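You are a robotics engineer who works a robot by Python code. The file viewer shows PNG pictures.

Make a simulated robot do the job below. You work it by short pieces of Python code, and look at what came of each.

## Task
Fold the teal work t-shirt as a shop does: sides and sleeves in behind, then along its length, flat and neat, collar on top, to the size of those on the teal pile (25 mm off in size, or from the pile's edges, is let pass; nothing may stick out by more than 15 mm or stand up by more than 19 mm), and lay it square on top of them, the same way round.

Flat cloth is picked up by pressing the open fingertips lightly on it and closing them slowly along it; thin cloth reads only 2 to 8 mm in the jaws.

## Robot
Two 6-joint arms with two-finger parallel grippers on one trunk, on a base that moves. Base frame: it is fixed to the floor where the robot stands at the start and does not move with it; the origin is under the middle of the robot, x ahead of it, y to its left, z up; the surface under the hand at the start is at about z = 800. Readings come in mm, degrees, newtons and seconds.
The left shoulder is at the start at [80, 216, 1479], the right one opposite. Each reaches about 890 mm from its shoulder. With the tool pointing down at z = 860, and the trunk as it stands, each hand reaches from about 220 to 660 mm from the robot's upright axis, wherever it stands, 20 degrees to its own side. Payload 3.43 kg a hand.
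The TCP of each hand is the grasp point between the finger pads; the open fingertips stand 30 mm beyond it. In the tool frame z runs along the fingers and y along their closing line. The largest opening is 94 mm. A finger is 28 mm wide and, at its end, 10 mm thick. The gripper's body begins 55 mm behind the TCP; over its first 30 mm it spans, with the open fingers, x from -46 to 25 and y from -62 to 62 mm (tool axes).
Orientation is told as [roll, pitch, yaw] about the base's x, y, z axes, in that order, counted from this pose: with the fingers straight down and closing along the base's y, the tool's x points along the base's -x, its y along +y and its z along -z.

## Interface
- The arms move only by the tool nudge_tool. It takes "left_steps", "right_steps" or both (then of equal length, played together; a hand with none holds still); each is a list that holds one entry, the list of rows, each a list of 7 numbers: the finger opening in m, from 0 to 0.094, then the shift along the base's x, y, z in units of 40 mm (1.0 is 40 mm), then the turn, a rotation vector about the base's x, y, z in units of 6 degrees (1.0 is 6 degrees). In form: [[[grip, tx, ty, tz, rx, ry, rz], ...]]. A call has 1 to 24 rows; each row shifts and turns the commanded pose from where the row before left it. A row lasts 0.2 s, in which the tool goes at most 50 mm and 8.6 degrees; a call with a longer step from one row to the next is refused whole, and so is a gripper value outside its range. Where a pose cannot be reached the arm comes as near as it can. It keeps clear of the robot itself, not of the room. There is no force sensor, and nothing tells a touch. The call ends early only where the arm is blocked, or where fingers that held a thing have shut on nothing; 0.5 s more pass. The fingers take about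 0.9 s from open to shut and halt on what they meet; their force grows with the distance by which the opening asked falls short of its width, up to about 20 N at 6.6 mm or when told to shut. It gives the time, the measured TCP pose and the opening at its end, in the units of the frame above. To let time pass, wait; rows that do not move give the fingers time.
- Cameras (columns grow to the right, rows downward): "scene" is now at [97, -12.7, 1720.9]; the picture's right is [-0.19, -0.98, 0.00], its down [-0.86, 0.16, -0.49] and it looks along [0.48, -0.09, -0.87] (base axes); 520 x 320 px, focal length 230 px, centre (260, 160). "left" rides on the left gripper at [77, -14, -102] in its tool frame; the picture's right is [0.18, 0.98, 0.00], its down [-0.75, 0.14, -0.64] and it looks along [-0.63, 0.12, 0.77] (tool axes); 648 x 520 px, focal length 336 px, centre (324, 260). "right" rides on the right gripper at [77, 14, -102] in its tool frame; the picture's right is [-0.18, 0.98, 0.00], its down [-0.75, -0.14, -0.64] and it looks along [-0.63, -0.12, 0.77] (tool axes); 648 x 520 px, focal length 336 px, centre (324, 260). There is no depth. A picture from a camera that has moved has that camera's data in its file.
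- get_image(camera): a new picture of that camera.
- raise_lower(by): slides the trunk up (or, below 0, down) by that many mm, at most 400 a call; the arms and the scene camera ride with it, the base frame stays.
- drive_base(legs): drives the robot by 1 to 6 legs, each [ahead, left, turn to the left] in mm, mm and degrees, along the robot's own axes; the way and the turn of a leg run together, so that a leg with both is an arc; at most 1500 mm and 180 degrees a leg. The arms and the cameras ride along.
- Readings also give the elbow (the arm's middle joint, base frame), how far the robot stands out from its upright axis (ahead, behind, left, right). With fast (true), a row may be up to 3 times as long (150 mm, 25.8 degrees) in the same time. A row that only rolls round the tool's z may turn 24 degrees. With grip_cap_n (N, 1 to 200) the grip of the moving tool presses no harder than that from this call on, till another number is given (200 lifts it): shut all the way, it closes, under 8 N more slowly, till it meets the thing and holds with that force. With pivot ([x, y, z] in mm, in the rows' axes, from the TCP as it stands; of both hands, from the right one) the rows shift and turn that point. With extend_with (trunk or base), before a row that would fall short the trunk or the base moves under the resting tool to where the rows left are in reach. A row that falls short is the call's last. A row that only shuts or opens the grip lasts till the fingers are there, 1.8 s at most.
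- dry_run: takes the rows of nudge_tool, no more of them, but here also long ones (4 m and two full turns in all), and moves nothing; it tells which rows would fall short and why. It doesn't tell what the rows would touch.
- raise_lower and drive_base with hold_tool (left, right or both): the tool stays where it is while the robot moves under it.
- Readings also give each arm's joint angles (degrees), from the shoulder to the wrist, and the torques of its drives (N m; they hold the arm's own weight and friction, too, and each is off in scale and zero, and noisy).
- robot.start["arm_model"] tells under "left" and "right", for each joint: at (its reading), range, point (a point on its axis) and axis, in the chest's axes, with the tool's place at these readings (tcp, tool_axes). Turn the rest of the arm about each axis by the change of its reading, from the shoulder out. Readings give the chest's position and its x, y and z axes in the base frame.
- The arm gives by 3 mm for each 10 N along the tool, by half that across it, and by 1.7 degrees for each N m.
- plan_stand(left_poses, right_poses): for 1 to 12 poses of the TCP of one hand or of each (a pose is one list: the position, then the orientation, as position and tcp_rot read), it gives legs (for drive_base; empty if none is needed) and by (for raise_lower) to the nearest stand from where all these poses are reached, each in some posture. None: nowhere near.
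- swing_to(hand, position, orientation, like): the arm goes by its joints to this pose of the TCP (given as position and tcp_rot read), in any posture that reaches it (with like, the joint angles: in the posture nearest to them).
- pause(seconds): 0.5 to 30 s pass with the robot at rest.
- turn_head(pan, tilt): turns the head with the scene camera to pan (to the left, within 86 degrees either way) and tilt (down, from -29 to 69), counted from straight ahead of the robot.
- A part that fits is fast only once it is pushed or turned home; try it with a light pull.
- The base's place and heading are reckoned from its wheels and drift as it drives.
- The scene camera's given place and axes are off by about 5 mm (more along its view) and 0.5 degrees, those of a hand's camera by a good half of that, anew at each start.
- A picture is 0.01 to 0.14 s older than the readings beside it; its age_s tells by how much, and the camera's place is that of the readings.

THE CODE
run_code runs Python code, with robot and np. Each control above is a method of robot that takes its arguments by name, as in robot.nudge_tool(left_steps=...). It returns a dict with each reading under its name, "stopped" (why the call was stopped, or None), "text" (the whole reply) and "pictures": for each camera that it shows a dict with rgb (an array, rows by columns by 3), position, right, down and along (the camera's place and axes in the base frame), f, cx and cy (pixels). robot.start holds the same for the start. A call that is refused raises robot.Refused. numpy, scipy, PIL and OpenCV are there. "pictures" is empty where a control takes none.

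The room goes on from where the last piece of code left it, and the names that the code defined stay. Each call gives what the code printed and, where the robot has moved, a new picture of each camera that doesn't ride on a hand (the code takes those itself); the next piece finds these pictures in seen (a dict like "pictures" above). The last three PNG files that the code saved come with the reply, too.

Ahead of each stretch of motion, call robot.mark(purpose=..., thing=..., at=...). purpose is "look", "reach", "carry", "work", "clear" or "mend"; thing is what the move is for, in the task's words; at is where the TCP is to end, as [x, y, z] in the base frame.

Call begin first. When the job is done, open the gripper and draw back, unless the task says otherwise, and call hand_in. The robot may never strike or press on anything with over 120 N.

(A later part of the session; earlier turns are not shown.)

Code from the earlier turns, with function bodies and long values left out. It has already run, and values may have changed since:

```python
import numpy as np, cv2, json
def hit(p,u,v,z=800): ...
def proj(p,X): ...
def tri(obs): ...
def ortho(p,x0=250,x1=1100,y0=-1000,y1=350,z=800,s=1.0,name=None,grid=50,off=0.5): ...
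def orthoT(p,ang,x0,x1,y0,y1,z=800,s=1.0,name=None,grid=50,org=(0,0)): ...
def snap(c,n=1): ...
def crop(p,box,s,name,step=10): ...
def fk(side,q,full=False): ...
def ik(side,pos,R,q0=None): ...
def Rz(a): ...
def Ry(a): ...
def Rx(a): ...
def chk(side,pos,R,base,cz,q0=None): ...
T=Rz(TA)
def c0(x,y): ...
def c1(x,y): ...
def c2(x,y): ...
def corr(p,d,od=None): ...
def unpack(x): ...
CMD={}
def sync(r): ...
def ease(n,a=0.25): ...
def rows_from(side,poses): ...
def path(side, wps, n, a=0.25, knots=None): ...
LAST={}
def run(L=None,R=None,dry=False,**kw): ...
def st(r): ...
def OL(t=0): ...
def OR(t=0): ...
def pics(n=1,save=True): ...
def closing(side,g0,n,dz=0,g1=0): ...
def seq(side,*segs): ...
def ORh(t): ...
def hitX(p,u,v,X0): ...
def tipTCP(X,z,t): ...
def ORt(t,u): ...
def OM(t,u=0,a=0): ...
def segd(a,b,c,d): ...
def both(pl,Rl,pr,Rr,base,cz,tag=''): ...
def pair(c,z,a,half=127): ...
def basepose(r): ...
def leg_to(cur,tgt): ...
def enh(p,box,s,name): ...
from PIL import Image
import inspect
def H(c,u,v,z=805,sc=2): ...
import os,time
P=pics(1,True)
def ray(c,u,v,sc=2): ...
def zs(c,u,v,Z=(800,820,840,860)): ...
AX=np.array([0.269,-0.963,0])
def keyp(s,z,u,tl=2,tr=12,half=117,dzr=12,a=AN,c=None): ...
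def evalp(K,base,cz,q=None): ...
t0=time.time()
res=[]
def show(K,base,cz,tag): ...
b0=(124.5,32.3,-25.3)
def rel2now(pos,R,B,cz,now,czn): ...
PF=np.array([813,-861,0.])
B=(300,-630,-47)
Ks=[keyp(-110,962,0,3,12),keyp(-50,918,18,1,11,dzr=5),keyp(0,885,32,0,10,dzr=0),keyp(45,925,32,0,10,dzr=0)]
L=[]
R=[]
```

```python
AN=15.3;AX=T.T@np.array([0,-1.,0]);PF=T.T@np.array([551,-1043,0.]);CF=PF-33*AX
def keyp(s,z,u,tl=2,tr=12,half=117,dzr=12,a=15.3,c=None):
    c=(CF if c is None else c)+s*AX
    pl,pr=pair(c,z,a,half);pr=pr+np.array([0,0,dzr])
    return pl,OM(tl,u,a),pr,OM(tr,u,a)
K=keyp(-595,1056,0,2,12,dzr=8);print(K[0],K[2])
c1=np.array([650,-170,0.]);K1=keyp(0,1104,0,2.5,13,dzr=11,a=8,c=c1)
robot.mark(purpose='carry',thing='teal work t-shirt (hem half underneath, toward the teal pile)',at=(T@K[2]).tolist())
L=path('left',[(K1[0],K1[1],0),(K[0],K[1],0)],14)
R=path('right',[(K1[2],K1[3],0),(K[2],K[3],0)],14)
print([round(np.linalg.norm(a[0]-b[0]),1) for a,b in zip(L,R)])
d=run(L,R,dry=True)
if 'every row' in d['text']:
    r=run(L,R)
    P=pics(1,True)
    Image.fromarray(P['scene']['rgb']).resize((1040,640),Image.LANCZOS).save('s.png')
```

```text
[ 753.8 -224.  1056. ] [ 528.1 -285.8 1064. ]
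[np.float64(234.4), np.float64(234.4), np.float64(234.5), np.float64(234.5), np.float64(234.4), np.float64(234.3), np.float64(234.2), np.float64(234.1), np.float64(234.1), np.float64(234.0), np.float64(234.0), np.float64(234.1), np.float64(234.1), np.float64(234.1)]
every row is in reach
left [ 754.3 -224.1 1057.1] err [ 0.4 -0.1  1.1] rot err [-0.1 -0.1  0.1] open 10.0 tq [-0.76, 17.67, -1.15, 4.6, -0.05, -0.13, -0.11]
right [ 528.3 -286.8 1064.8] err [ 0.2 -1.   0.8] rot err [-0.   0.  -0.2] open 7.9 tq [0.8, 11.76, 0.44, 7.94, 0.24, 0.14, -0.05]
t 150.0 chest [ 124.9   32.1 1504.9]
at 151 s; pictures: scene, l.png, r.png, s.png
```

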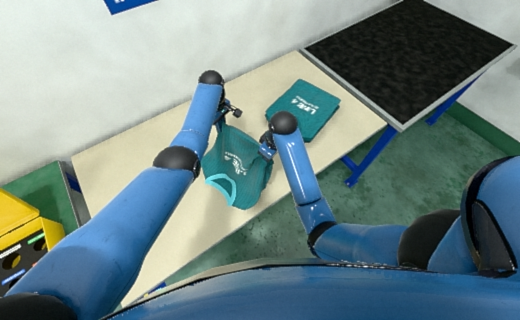

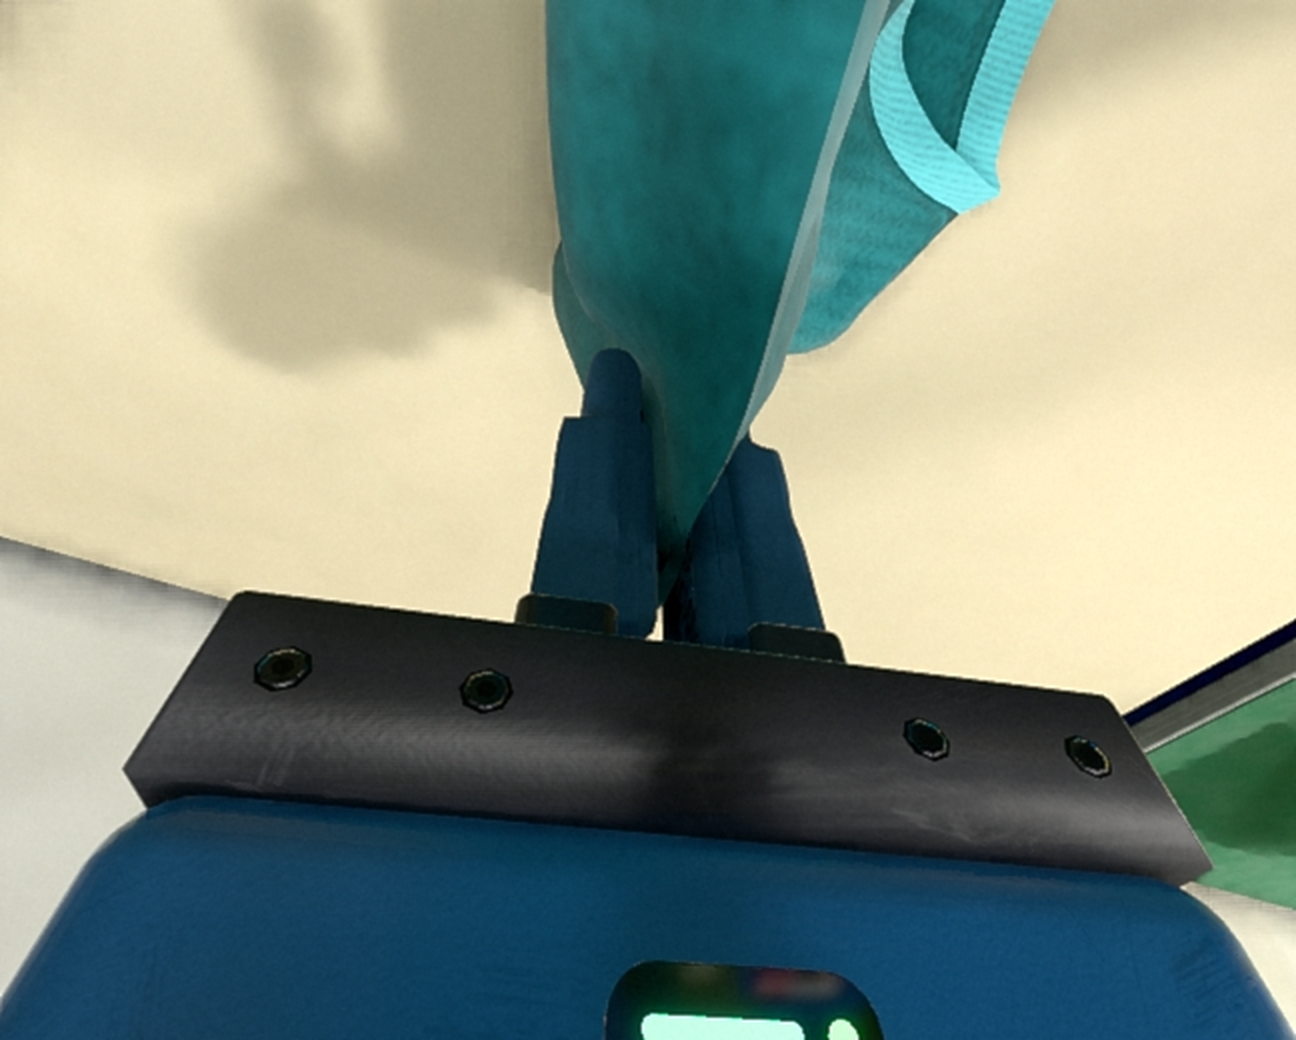

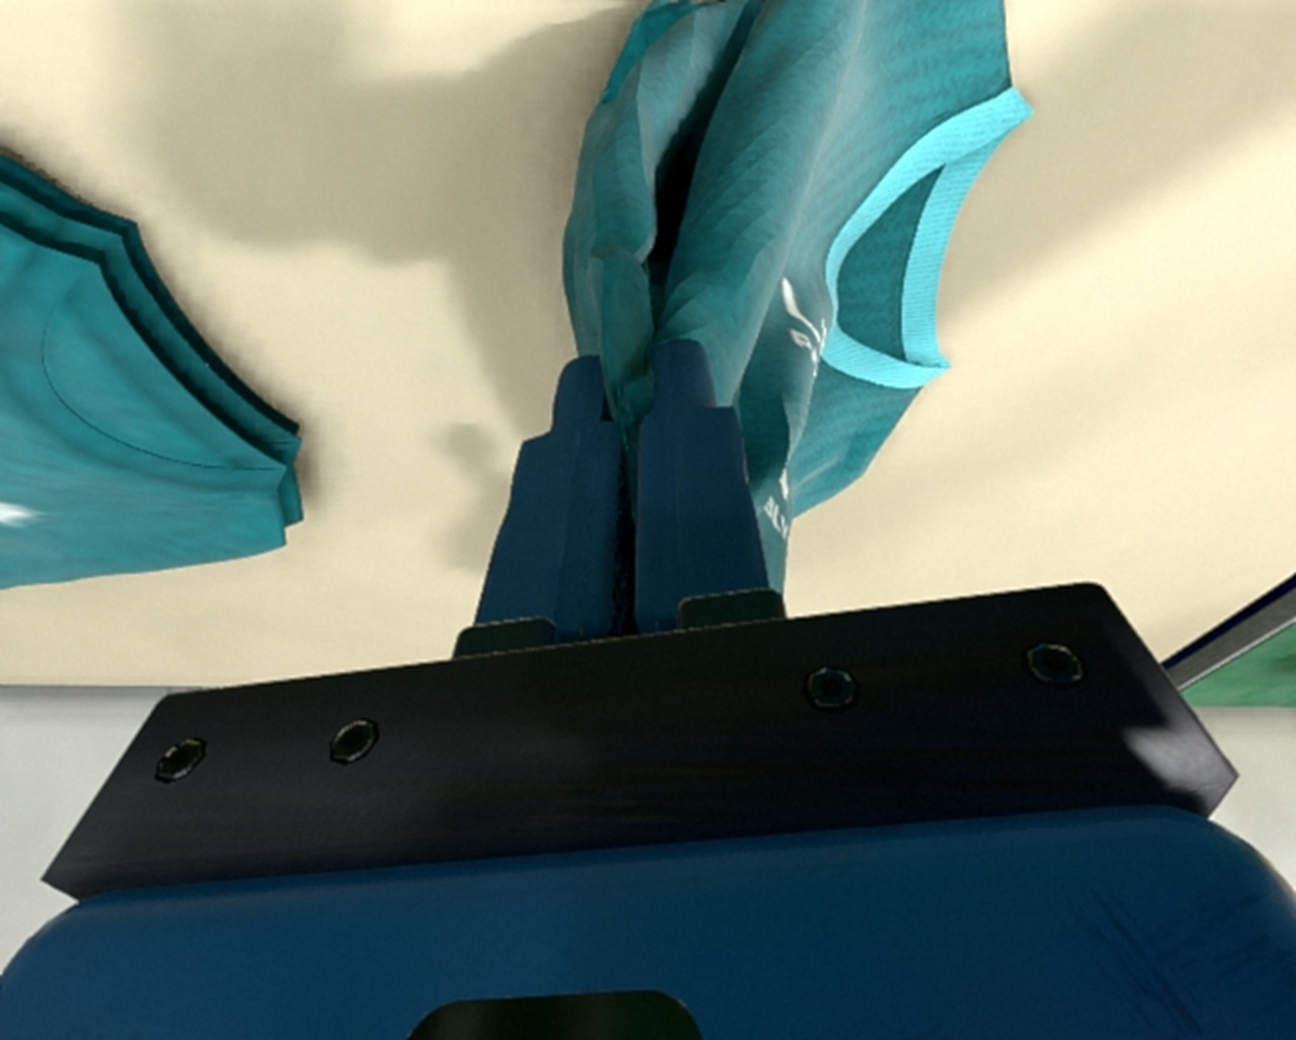

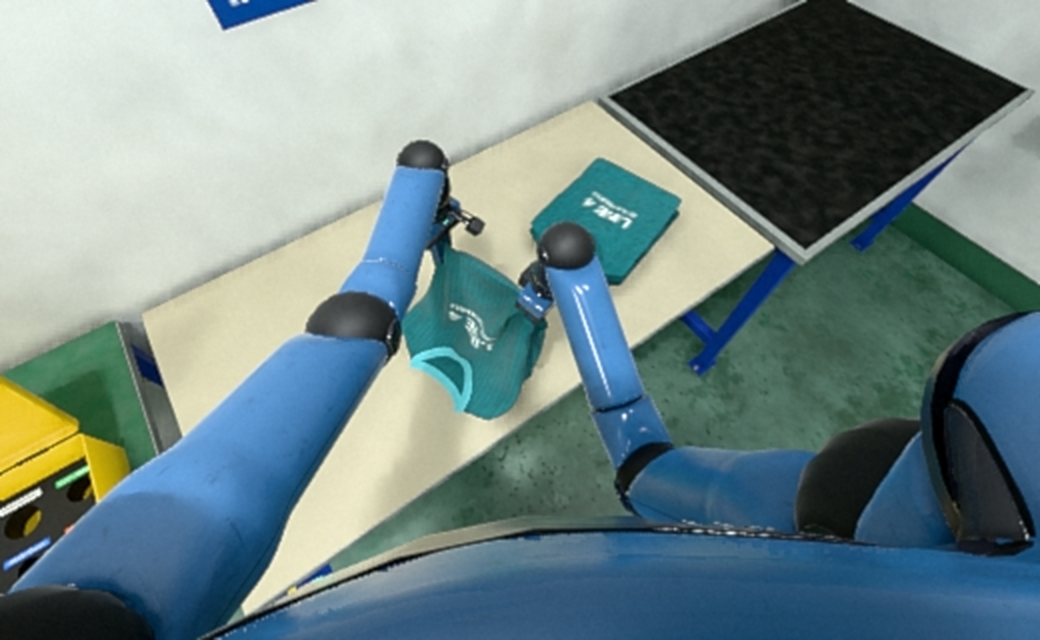

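```python
enh(P['scene'],(190,110,290,220),10,'b.png')
ortho(P['scene'],330,780,-620,-130,808,2,'a.png',50)
enh(P['right'],(260,0,520,300),4,'c.png')
```

```text
at 151 s; pictures: b.png, a.png, c.png
```

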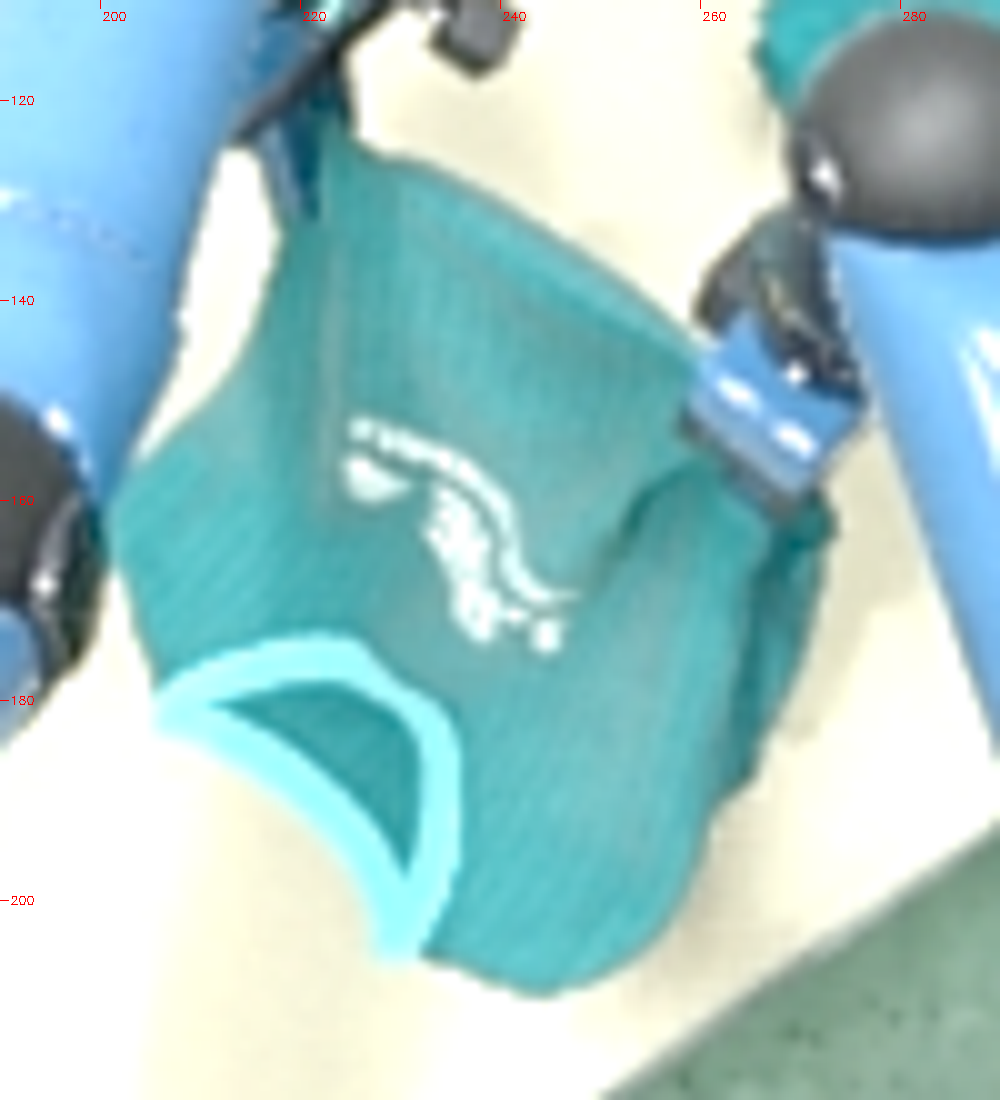

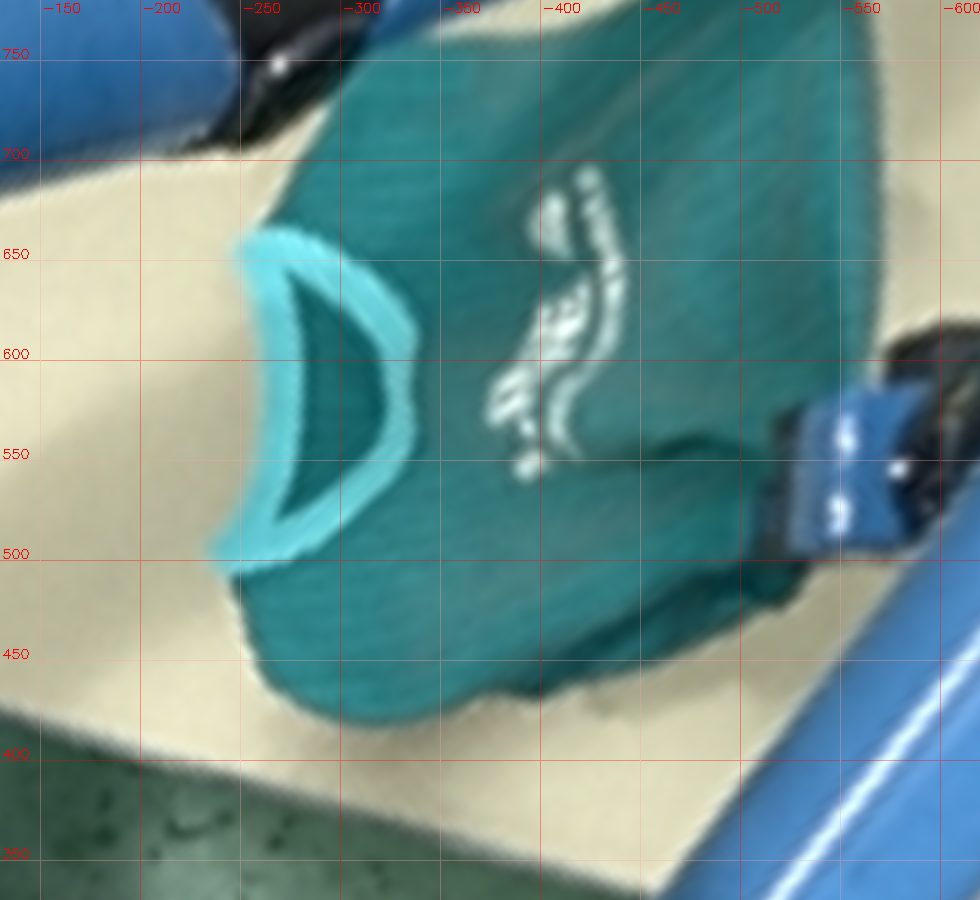

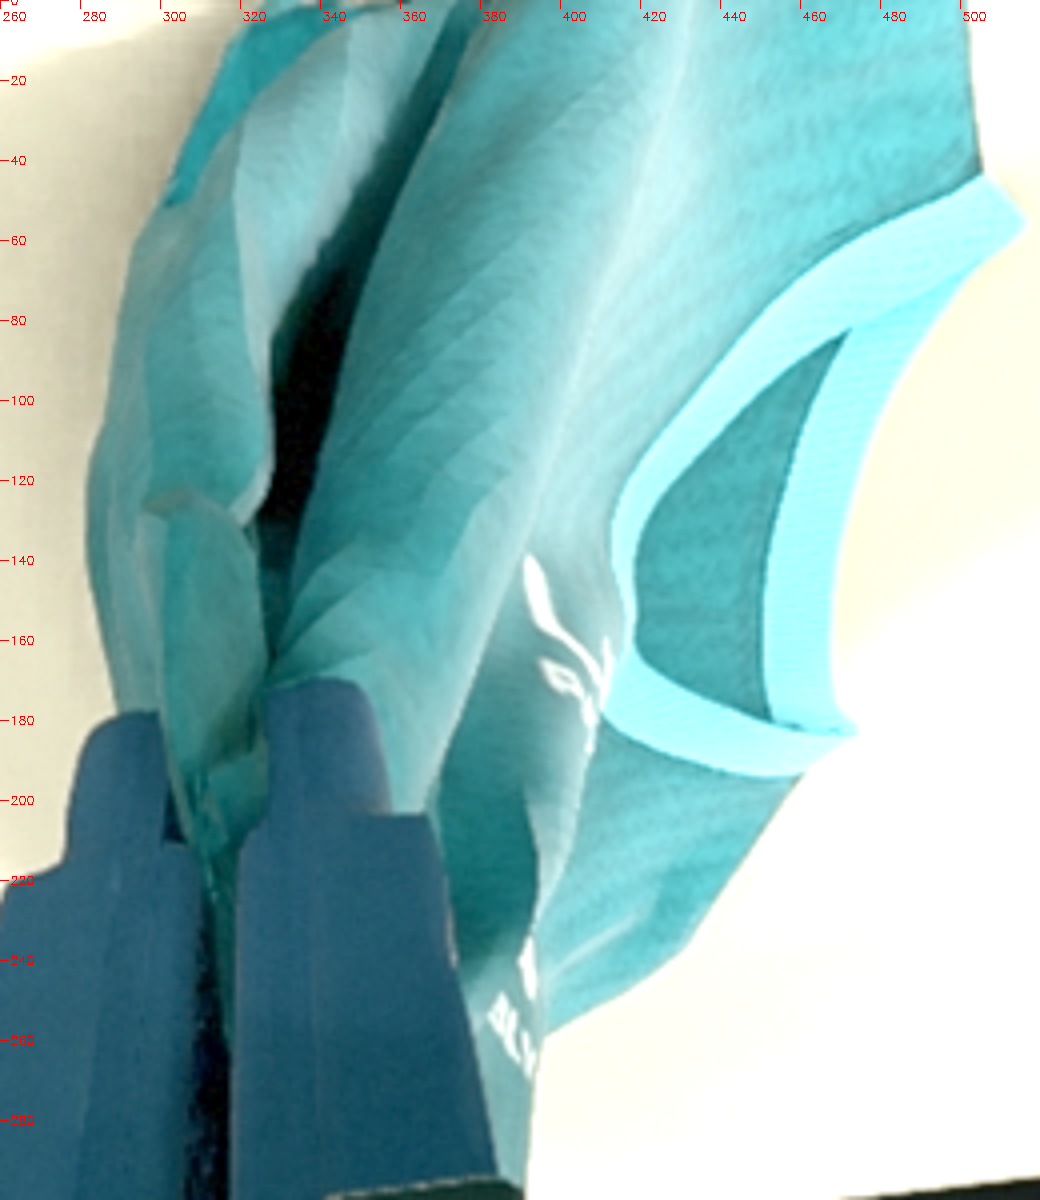

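```python
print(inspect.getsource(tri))
enh(P['left'],(330,0,540,220),4,'a.png')
def HB(c,u,v,Z=(803,815,830,845)): return [hit(P[c],u,v,z).round().tolist() for z in Z]
print('far tip L',HB('left',499,95));print('far tip R',HB('right',474,183));print('far tip S',HB('scene',205.7,181.5))
print('near tip R',HB('right',516,55));print('near tip S',HB('scene',229,205.7))
print('far sh L',HB('left',410,175));print('far sh R',HB('right',432,237));print('far sh S',HB('scene',200.7,161.5))
print('near sh S',HB('scene',244,209.5),HB('scene',255,204))
```

```text
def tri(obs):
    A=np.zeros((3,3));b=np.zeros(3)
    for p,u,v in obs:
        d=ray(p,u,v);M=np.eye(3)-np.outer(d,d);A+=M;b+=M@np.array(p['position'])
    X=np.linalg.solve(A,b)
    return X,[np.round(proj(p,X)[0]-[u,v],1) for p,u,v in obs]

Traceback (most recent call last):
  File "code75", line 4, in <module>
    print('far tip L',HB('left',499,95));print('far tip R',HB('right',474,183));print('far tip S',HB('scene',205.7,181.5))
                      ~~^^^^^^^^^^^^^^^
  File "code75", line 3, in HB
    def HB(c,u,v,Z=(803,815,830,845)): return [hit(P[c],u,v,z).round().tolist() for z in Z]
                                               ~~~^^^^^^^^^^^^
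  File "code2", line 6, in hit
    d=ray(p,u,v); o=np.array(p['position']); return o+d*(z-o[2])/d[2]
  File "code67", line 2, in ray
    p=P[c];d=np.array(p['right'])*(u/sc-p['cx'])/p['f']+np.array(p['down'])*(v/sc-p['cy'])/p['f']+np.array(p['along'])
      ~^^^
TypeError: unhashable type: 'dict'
at 151 s; pictures: a.png
```

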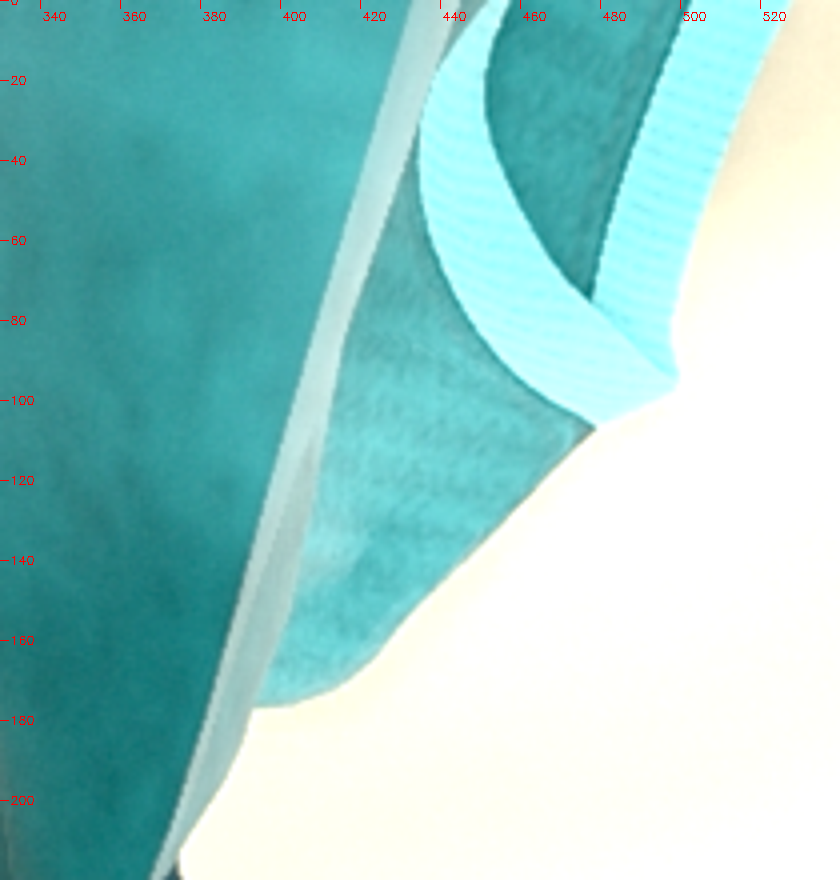

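```python
def ray(p,u,v):
    d=np.array(p['right'])*(u-p['cx'])/p['f']+np.array(p['down'])*(v-p['cy'])/p['f']+np.array(p['along'])
    return d/np.linalg.norm(d)
print('far tip',tri([(P['left'],499,95),(P['right'],474,183),(P['scene'],205.7,181.5)]))
print('near tip',tri([(P['right'],516,55),(P['scene'],229,205.7)]))
print('far band/shoulder',tri([(P['left'],479,107),(P['right'],459,193)]))
print('far sh',tri([(P['left'],415,171),(P['right'],432,237),(P['scene'],200.7,161.5)]))
print('far sh L',HB('left',410,175),HB('left',394,177));print('far sh R',HB('right',432,237),HB('right',397,258));print('far sh S',HB('scene',200.7,161.5))
print('near sh S',HB('scene',244,209.5),HB('scene',255,204))
```

```text
far tip (array([ 654.5, -252. ,  812. ]), [array([ 0.4, -0.3]), array([-1.6,  2.6]), array([0.1, 0.7])])
near tip (array([ 500.5, -236.8,  811.3]), [array([ 0.3, -1. ]), array([-0.1, -0.2])])
far band/shoulder (array([ 669.4, -264.2,  806.8]), [array([-1.1, -0.5]), array([0.9, 0.2])])
far sh (array([ 738.8, -304.7,  823.3]), [array([ 1.3, -0.2]), array([-3.4,  3.5]), array([-0. ,  1.3])])
far sh L [[754.0, -302.0, 803.0], [749.0, -306.0, 815.0], [742.0, -312.0, 830.0], [735.0, -317.0, 845.0]] [[760.0, -319.0, 803.0], [754.0, -323.0, 815.0], [747.0, -328.0, 830.0], [740.0, -333.0, 845.0]]
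far sh R [[756.0, -294.0, 803.0], [742.0, -298.0, 815.0], [724.0, -302.0, 830.0], [706.0, -307.0, 845.0]] [[797.0, -348.0, 803.0], [782.0, -350.0, 815.0], [762.0, -353.0, 830.0], [742.0, -355.0, 845.0]]
far sh S [[756.0, -315.0, 803.0], [748.0, -312.0, 815.0], [740.0, -308.0, 830.0], [731.0, -304.0, 845.0]]
near sh S [[441.0, -266.0, 803.0], [438.0, -263.0, 815.0], [434.0, -260.0, 830.0], [430.0, -257.0, 845.0]] [[420.0, -313.0, 803.0], [417.0, -310.0, 815.0], [414.0, -307.0, 830.0], [410.0, -303.0, 845.0]]
at 151 s; pictures: none, as the robot has not moved
```

```python
def keyb(y,z,u,tl,tr,half,x=551,dzr=0):
    c=T.T@np.array([x,y,0.]);return keyp(0,z,u,tl,tr,half,dzr,15.3,c)
def evalq(K,base,cz):
    pl,Rl,pr,Rr=K
    ql,el,_,_=chk('left',pl,Rl,base,cz);qr,er,_,_=chk('right',pr,Rr,base,cz)
    tl,_,a=fk('left',ql,True);tr,_,b=fk('right',qr,True)
    A=[a[1],a[3],a[5],a[6]];B=[b[1],b[3],b[5],b[6]]
    dm=min(segd(A[i],A[i+1],B[j],B[j+1]) for i in range(3) for j in range(3))
    return el,er,dm,ql,qr
res=[]
for X in (220,260,300):
  for Y in (-40,-100,-160,-220):
    for h in (-35,-45,-55,-65):
        e1=evalq(keyb(-545,852,8,0,10,117),(X,Y,h),1405)
        e2=evalq(keyb(-545,848,8,-3,16,62),(X,Y,h),1405)
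        if max(e1[:2]+e2[:2])>1: continue
        e3=evalq(keyb(-520,1140,-18,-3,16,62),(X,Y,h),1505)
        res.append((X,Y,h,'low elb',int(e1[3][3]),int(e2[4][3]),'gap',round(e2[2]),'top err',round(e3[0]),round(e3[1]),'gap',round(e3[2])))
for x in res: print(*x)
print('final')
for X in (300,):
  for Y in (-520,-560,-600,-640):
    for h in (-35,-42,-50,-58):
      for cz in (1405,):
        e1=evalq(keyb(-1005,885,25,-3,16,62),(X,Y,h),cz)
        e2=evalq(keyb(-900,960,-5,-3,16,62),(X,Y,h),cz)
        print(X,Y,h,'F',round(e1[0]),round(e1[1]),round(e1[2]),int(e1[3][3]),int(e1[4][3]),'S',round(e2[0]),round(e2[1]),round(e2[2]))
```

```text
220 -40 -45 low elb 38 68 gap 168 top err 0 0 gap 168
220 -40 -55 low elb 56 55 gap 168 top err 0 0 gap 165
220 -40 -65 low elb 67 37 gap 168 top err 3 0 gap 160
220 -100 -35 low elb 41 83 gap 168 top err 0 0 gap 162
220 -100 -45 low elb 58 74 gap 168 top err 0 0 gap 160
220 -100 -55 low elb 70 63 gap 167 top err 5 0 gap 155
220 -100 -65 low elb 78 49 gap 161 top err 11 0 gap 148
220 -160 -35 low elb 59 86 gap 165 top err 1 0 gap 153
220 -160 -45 low elb 71 77 gap 162 top err 8 0 gap 149
220 -160 -55 low elb 80 67 gap 157 top err 14 0 gap 142
220 -160 -65 low elb 86 55 gap 150 top err 19 0 gap 132
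220 -220 -35 low elb 71 87 gap 155 top err 11 0 gap 141
220 -220 -45 low elb 80 78 gap 151 top err 17 0 gap 134
220 -220 -55 low elb 87 69 gap 144 top err 22 0 gap 124
220 -220 -65 low elb 92 59 gap 134 top err 27 0 gap 109
260 -40 -35 low elb 25 87 gap 168 top err 0 0 gap 168
260 -40 -45 low elb 51 78 gap 168 top err 0 0 gap 168
260 -40 -55 low elb 64 67 gap 168 top err 0 0 gap 168
260 -40 -65 low elb 74 54 gap 168 top err 4 0 gap 165
260 -100 -35 low elb 54 91 gap 168 top err 0 0 gap 167
260 -100 -45 low elb 67 83 gap 168 top err 1 0 gap 165
260 -100 -55 low elb 77 73 gap 168 top err 7 0 gap 161
260 -100 -65 low elb 85 63 gap 167 top err 11 0 gap 155
260 -160 -35 low elb 68 94 gap 168 top err 4 0 gap 158
260 -160 -45 low elb 79 86 gap 166 top err 9 0 gap 155
260 -160 -55 low elb 87 77 gap 162 top err 14 0 gap 149
260 -160 -65 low elb 93 68 gap 156 top err 17 0 gap 139
260 -220 -35 low elb 79 94 gap 160 top err 12 0 gap 146
260 -220 -45 low elb 87 87 gap 157 top err 16 0 gap 140
260 -220 -55 low elb 94 79 gap 151 top err 20 0 gap 130
260 -220 -65 low elb 99 71 gap 142 top err 24 0 gap 114
300 -40 -35 low elb 42 94 gap 168 top err 0 0 gap 168
300 -40 -45 low elb 59 86 gap 168 top err 0 0 gap 168
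300 -40 -55 low elb 71 77 gap 168 top err 0 0 gap 168
300 -40 -65 low elb 80 66 gap 168 top err 5 0 gap 168
300 -100 -35 low elb 62 98 gap 168 top err 0 0 gap 168
300 -100 -45 low elb 74 91 gap 168 top err 2 0 gap 168
300 -100 -55 low elb 83 83 gap 168 top err 7 0 gap 167
300 -100 -65 low elb 91 73 gap 168 top err 10 0 gap 162
300 -160 -35 low elb 76 101 gap 168 top err 5 0 gap 164
300 -160 -45 low elb 85 94 gap 168 top err 9 0 gap 162
300 -160 -55 low elb 93 86 gap 168 top err 11 0 gap 157
300 -160 -65 low elb 98 78 gap 164 top err 13 0 gap 147
300 -220 -35 low elb 86 101 gap 165 top err 12 0 gap 153
300 -220 -45 low elb 94 95 gap 163 top err 14 0 gap 148
300 -220 -55 low elb 100 88 gap 158 top err 16 0 gap 138
300 -220 -65 low elb 105 81 gap 151 top err 18 0 gap 121
final
300 -520 -35 F 27 0 160 12 67 S 0 0 152
300 -520 -42 F 10 0 165 12 58 S 0 0 150
300 -520 -50 F 0 0 168 34 44 S 0 0 145
300 -520 -58 F 0 0 164 51 12 S 2 0 139
300 -560 -35 F 8 0 165 12 71 S 0 0 144
300 -560 -42 F 0 0 168 34 63 S 0 0 141
300 -560 -50 F 0 0 162 51 51 S 2 0 135
300 -560 -58 F 0 0 156 62 34 S 6 0 128
300 -600 -35 F 0 0 165 36 74 S 0 0 135
300 -600 -42 F 0 0 160 50 66 S 2 0 130
300 -600 -50 F 0 0 154 62 56 S 6 0 123
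300 -600 -58 F 6 0 147 70 42 S 9 0 114
300 -640 -35 F 0 0 156 51 76 S 3 0 123
300 -640 -42 F 0 0 151 61 69 S 6 0 118
300 -640 -50 F 5 0 145 70 59 S 9 0 109
300 -640 -58 F 12 0 137 77 47 S 11 0 98
at 151 s; pictures: none, as the robot has not moved
```

```python
def keyn(y,z,u,tl=-6,tr=22,xl=63,xr=-68,x=551,dzr=0,dyr=0):
    return T.T@np.array([x+xl,y,z]),OM(tl,u,15.3),T.T@np.array([x+xr,y+dyr,z+dzr]),OM(tr,u,15.3)
res=[]
for X in (240,270,300):
  for Y in (-100,-130,-160,-190):
    for h in (-25,-32,-39,-46):
        b=(X,Y,h)
        e1=evalq(keyb(-565,852,8,0,10,117),b,1505)
        e2=evalq(keyn(-565,848,8),b,1505)
        if max(e1[:2]+e2[:2])>1: continue
        e0=evalq(keyb(-415,1056,0,2,12,117,dzr=8),b,1505)
        e3=evalq(keyn(-545,1140,-28),b,1505)
        print(*b,'start',round(e0[0]),round(e0[1]),round(e0[2]),'low elb',int(e1[3][3]),int(e2[4][3]),'gap',round(e2[2]),'top err',round(e3[0]),round(e3[1]),'gap',round(e3[2]))
# self-clearance test of the narrow hold by dry run from here
K=keyn(-415,1056,0)
run([(T@K[0],T@K[1],0.)],[(T@K[2],T@K[3],0.)],dry=True)
K=keyn(-415,1056,0,-3,16,58,-60)
run([(T@K[0],T@K[1],0.)],[(T@K[2],T@K[3],0.)],dry=True)
K=keyn(-415,1056,0,0,0,50,-50)
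d=run([(T@K[0],T@K[1],0.)],[(T@K[2],T@K[3],0.)],dry=True)
```

```text
240 -130 -46 start 5 0 189 low elb 32 56 gap 196 top err 0 0 gap 187
240 -160 -39 start 4 0 183 low elb 27 66 gap 196 top err 0 0 gap 184
240 -160 -46 start 5 0 175 low elb 43 58 gap 196 top err 0 0 gap 180
240 -190 -32 start 3 0 177 low elb 18 73 gap 196 top err 0 0 gap 180
240 -190 -39 start 5 0 170 low elb 41 67 gap 196 top err 0 0 gap 177
240 -190 -46 start 6 0 160 low elb 51 60 gap 196 top err 0 0 gap 172
270 -100 -46 start 6 0 208 low elb 30 61 gap 196 top err 0 0 gap 196
270 -130 -39 start 5 0 203 low elb 26 70 gap 196 top err 0 0 gap 194
270 -130 -46 start 6 0 197 low elb 43 64 gap 196 top err 0 0 gap 192
270 -160 -32 start 4 0 196 low elb 18 78 gap 196 top err 0 0 gap 191
270 -160 -39 start 6 0 191 low elb 41 72 gap 196 top err 0 0 gap 189
270 -160 -46 start 6 0 184 low elb 52 66 gap 196 top err 0 0 gap 186
270 -190 -32 start 5 0 184 low elb 38 79 gap 196 top err 0 0 gap 185
270 -190 -39 start 6 0 178 low elb 50 73 gap 196 top err 0 0 gap 182
270 -190 -46 start 6 0 168 low elb 59 67 gap 196 top err 0 0 gap 178
300 -100 -39 start 6 0 220 low elb 20 74 gap 196 top err 0 0 gap 196
300 -100 -46 start 7 0 217 low elb 41 68 gap 196 top err 0 0 gap 196
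300 -130 -39 start 7 0 211 low elb 39 76 gap 196 top err 0 0 gap 196
300 -130 -46 start 7 0 206 low elb 51 70 gap 196 top err 0 0 gap 196
300 -160 -32 start 6 0 204 low elb 37 82 gap 196 top err 0 0 gap 195
300 -160 -39 start 7 0 200 low elb 49 78 gap 196 top err 0 0 gap 194
300 -160 -46 start 6 0 193 low elb 59 72 gap 196 top err 0 0 gap 191
300 -190 -25 start 5 0 196 low elb 33 88 gap 196 top err 0 0 gap 191
300 -190 -32 start 7 0 192 low elb 47 83 gap 196 top err 0 0 gap 190
300 -190 -39 start 6 0 186 low elb 57 79 gap 196 top err 0 0 gap 188
300 -190 -46 start 5 0 177 low elb 65 74 gap 196 top err 0 0 gap 184
every row is in reach
every row is in reach
right hand would fall short: row 1 (row 1: the arm would meet the other arm; short by 8.0 mm and 2.0 degrees; another posture of the arm reaches the last pose; with extend_with the robot looks for a place from which the rows are in reach)
at 151 s; pictures: scene
```

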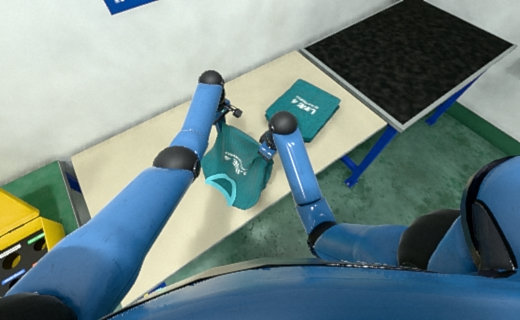

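```python
def keyn(y,z,u,tl=-4,tr=17,xl=61,xr=-65,x=551,dzr=0,dyr=0):
    return T.T@np.array([x+xl,y,z]),OM(tl,u,15.3),T.T@np.array([x+xr,y+dyr,z+dzr]),OM(tr,u,15.3)
for cz in (1455,1425):
 for X in (220,250,280):
  for Y in (-50,-80,-110,-140):
    for h in (-36,-43,-50):
        b=(X,Y,h)
        e0=evalq(keyb(-415,1056-1505+cz,0,2,12,117,dzr=8),b,cz)
        if max(e0[:2])>0.01: continue
        e1=evalq(keyb(-565,852,8,0,10,117),b,cz)
        e2=evalq(keyn(-565,848,8),b,cz)
        if max(e1[:2]+e2[:2])>0.5: continue
        e3=evalq(keyn(-545,1140,-30),b,cz)
        print(cz,*b,'start j6',round(e0[3][5],1),'low elb',int(e1[3][3]),int(e2[4][3]),'gap',round(e2[2]),'top err',round(e3[0]),round(e3[1]),'j6',int(e3[3][5]),int(e3[4][5]),'gap',round(e3[2]))
print('final')
for cz in (1455,1425):
  for Y in (-560,-590,-620):
    for h in (-38,-44,-50):
        b=(300,Y,h)
        e1=evalq(keyn(-1005,885,22),b,cz)
        e2=evalq(keyn(-740,1130,-32),b,cz)
        e3=evalq(keyn(-870,1010,-15),b,cz)
        print(cz,*b,'F',round(e1[0]),round(e1[1]),round(e1[2]),int(e1[3][3]),int(e1[4][3]),'top',round(e2[0]),round(e2[1]),round(e2[2]),'mid',round(e3[0]),round(e3[1]),round(e3[2]))
```

```text
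1455 220 -140 -36 start j6 -114.8 low elb 27 73 gap 175 top err 0 0 j6 -110 -109 gap 167
1425 220 -50 -50 start j6 -114.9 low elb 35 56 gap 175 top err 0 0 j6 -112 -105 gap 175
1425 220 -80 -43 start j6 -114.5 low elb 32 68 gap 175 top err 0 0 j6 -112 -109 gap 174
1425 220 -110 -36 start j6 -114.1 low elb 27 78 gap 175 top err 0 0 j6 -112 -112 gap 172
1425 220 -140 -36 start j6 -114.8 low elb 42 80 gap 175 top err 0 0 j6 -114 -113 gap 168
1425 250 -50 -43 start j6 -114.9 low elb 28 72 gap 175 top err 0 0 j6 -111 -110 gap 175
1425 250 -80 -36 start j6 -114.5 low elb 23 82 gap 175 top err 0 0 j6 -111 -113 gap 175
final
1455 300 -560 -38 F 13 0 170 12 60 top 27 3 101 mid 0 0 141
1455 300 -560 -44 F 0 0 175 20 52 top 33 0 81 mid 0 0 137
1455 300 -560 -50 F 0 0 175 40 41 top 39 0 59 mid 0 0 131
1455 300 -590 -38 F 0 0 175 16 63 top 35 4 82 mid 0 0 132
1455 300 -590 -44 F 0 0 174 40 55 top 42 0 61 mid 0 0 126
1455 300 -590 -50 F 0 0 170 50 45 top 49 0 37 mid 0 0 119
1455 300 -620 -38 F 0 0 173 38 65 top 44 4 65 mid 0 0 121
1455 300 -620 -44 F 0 0 168 50 57 top 51 0 41 mid 0 0 115
1455 300 -620 -50 F 0 0 164 58 49 top 58 0 17 mid 0 0 106
1425 300 -560 -38 F 2 0 174 12 67 top 41 15 98 mid 0 0 141
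1425 300 -560 -44 F 0 0 175 38 60 top 46 8 78 mid 0 0 137
1425 300 -560 -50 F 0 0 171 50 51 top 53 0 56 mid 2 0 131
1425 300 -590 -38 F 0 0 174 37 70 top 49 16 79 mid 0 0 132
1425 300 -590 -44 F 0 0 169 50 63 top 55 8 58 mid 3 0 127
1425 300 -590 -50 F 0 0 165 58 54 top 62 1 35 mid 6 0 120
1425 300 -620 -38 F 0 0 167 49 72 top 57 16 61 mid 4 0 122
1425 300 -620 -44 F 0 0 163 58 65 top 64 8 39 mid 7 0 115
1425 300 -620 -50 F 0 0 159 65 57 top 72 0 14 mid 10 0 107
at 151 s; pictures: none, as the robot has not moved
```

```python
robot.mark(purpose='mend',thing='teal work t-shirt: lay it down to hold the fold nearer its middle, as the side flaps slid open',at=[434,-565,852])
r=robot.raise_lower(by=-65);LAST['r']=r;print(r['stopped'])
cur=basepose(r);lg=leg_to(cur,(222,-125,-37));print(cur,lg)
r=robot.drive_base(legs=[lg],hold_tool='both');LAST['r']=r
print(r['stopped'],basepose(r));print(r['text'])
sync(r)
for s in CMD: CMD[s][2]=0.
P=pics(1,True)
Image.fromarray(P['scene']['rgb']).resize((1040,640),Image.LANCZOS).save('s.png')
```

```text
None
[128.4  31.8 -25.3] [161.52830151447398, -85.90021207429912, -11.7]
None [ 219.1 -127.5  -37.3]
time: 156.9
left_position: [665.8, -416.6, 991.9]
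left_tcp_rot: [-0.1, -2.3, -0.3]
left_opening: 10.0
left_joint angles: [3.0, 10.4, 0.0, 105.8, -1.8, -114.6, 48.4]
left_joint torques: [-1.14, 10.04, -1.03, 4.83, -0.19, -0.04, 0.07]
left_elbow: [462.0, -187.0, 1090.0]
right_position: [431.8, -416.6, 1000.5]
right_tcp_rot: [0.0, -12.1, -0.1]
right_opening: 7.9
right_joint angles: [-45.0, 0.9, 0.0, 118.4, 1.6, -107.2, -6.7]
right_joint torques: [0.5, 8.76, 0.59, 7.48, 0.12, 0.24, -0.03]
right_elbow: [96.0, -378.0, 1078.0]
trunk travel left (down, up): [-772.0, 68.0]
robot x, y, heading: [177.7, -180.8, -52.6]
stands out: [540.0, 380.0, 350.0, 360.0]
chest position: [176.2, -178.0, 1440.0]
chest axes: [[0.6095, -0.7928, -0.0003], [0.7928, 0.6095, -0.0001], [0.0003, -0.0002, 1.0]]
head pan, tilt: [-10.7, 60.5]
at 157 s; pictures: scene, l.png, r.png, s.png
```

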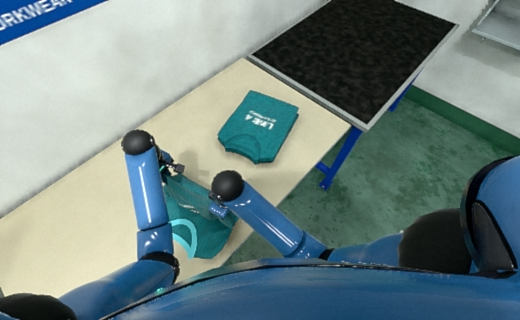

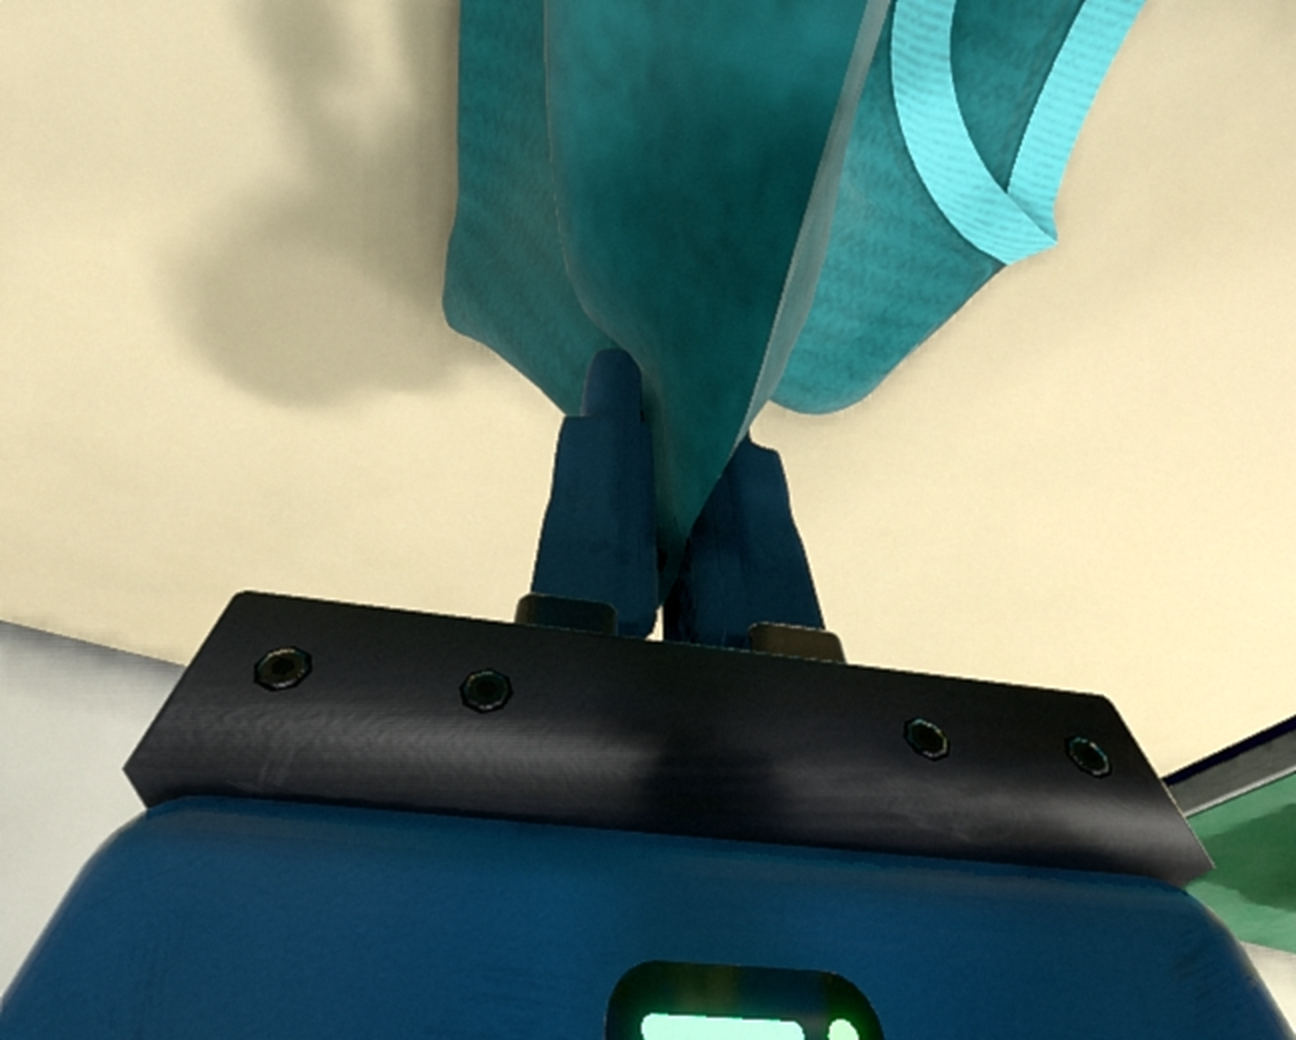

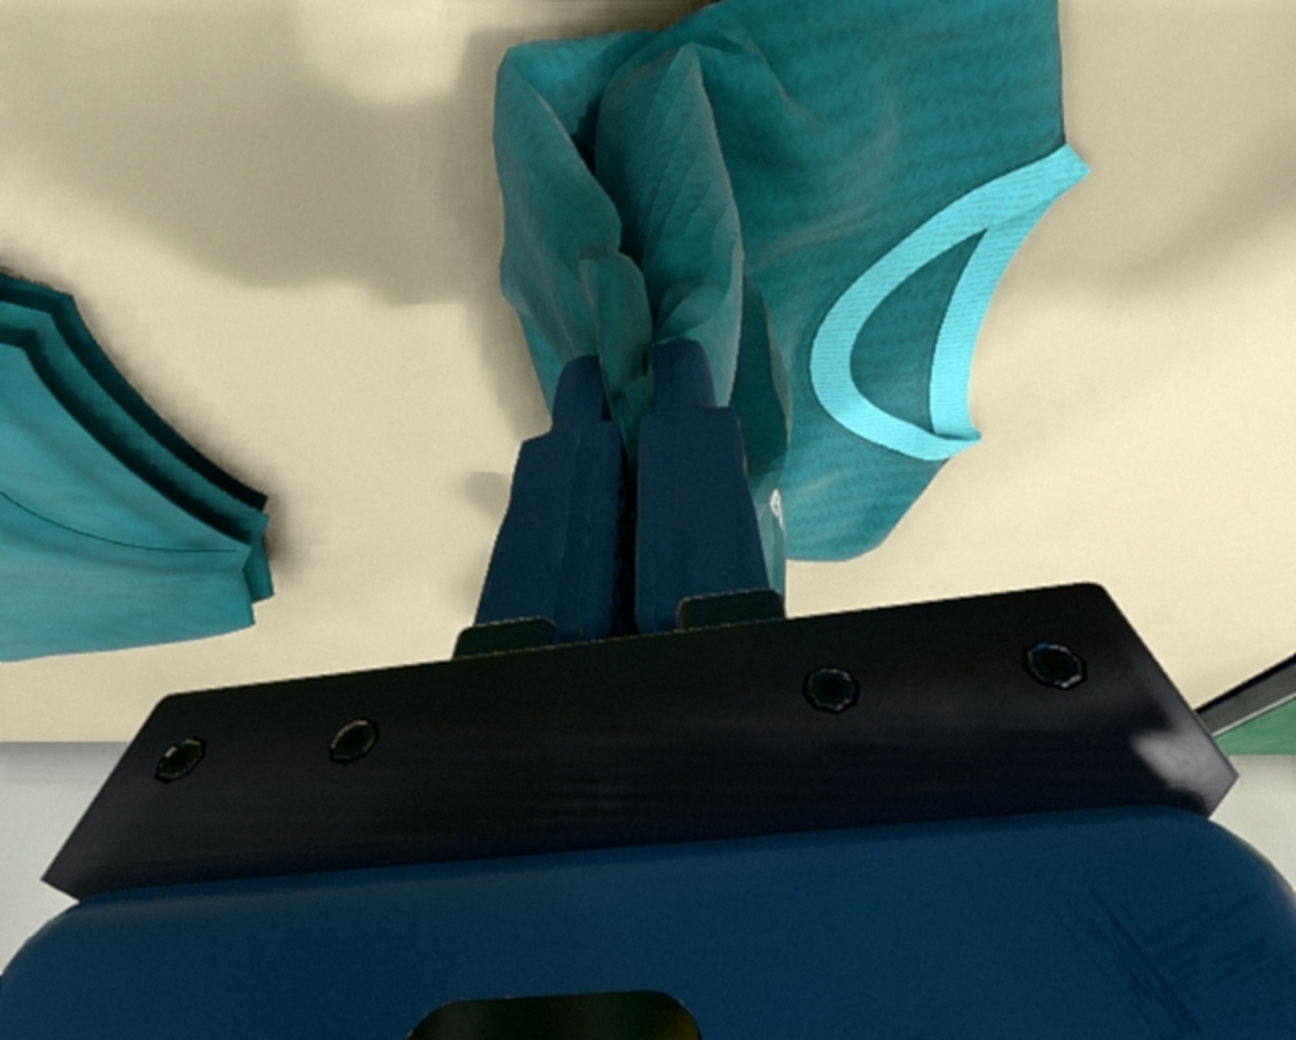

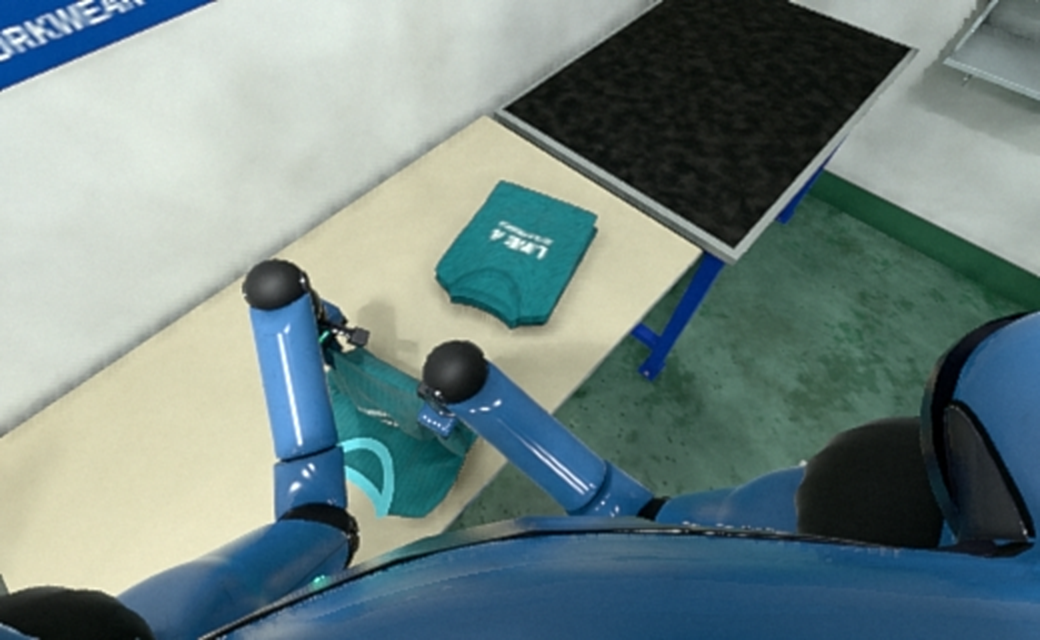

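```python
def kw(y,z,u,tl,tr,x,dzr=0,dyr=0): return keyn(y,z,u,tl,tr,117,-117,x,dzr,dyr)
W=[kw(-480,968,2,1,12,555,7,-4),kw(-535,910,5,0,11,560,4,-9),kw(-568,855,8,0,11,562,0,-12)]
L=path('left',[(k[0],k[1],0) for k in W],14);R=path('right',[(k[2],k[3],0) for k in W],14)
d=run(L,R,dry=True)
if 'every row' in d['text']:
    r=run(L,R)
    P=pics(2,True)
    Image.fromarray(P['scene']['rgb']).resize((1040,640),Image.LANCZOS).save('s.png')
```

```text
every row is in reach
left [ 804.5 -368.4  855.5] err [-0.3  0.3  0.5] rot err [-0.2  0.2 -0.2] open 10.0 tq [-1.56, 16.66, -1.31, 3.75, -0.12, -0.25, -0.02]
right [ 582.1 -442.1  855.4] err [-0.2 -0.1  0.4] rot err [ 0.  -0.1  0.1] open 8.1 tq [0.73, 12.61, 0.23, 7.36, 0.21, 0.09, -0.02]
t 160.4 chest [ 216.7 -124.8 1440.1]
at 161 s; pictures: scene, l.png, r.png, s.png
```

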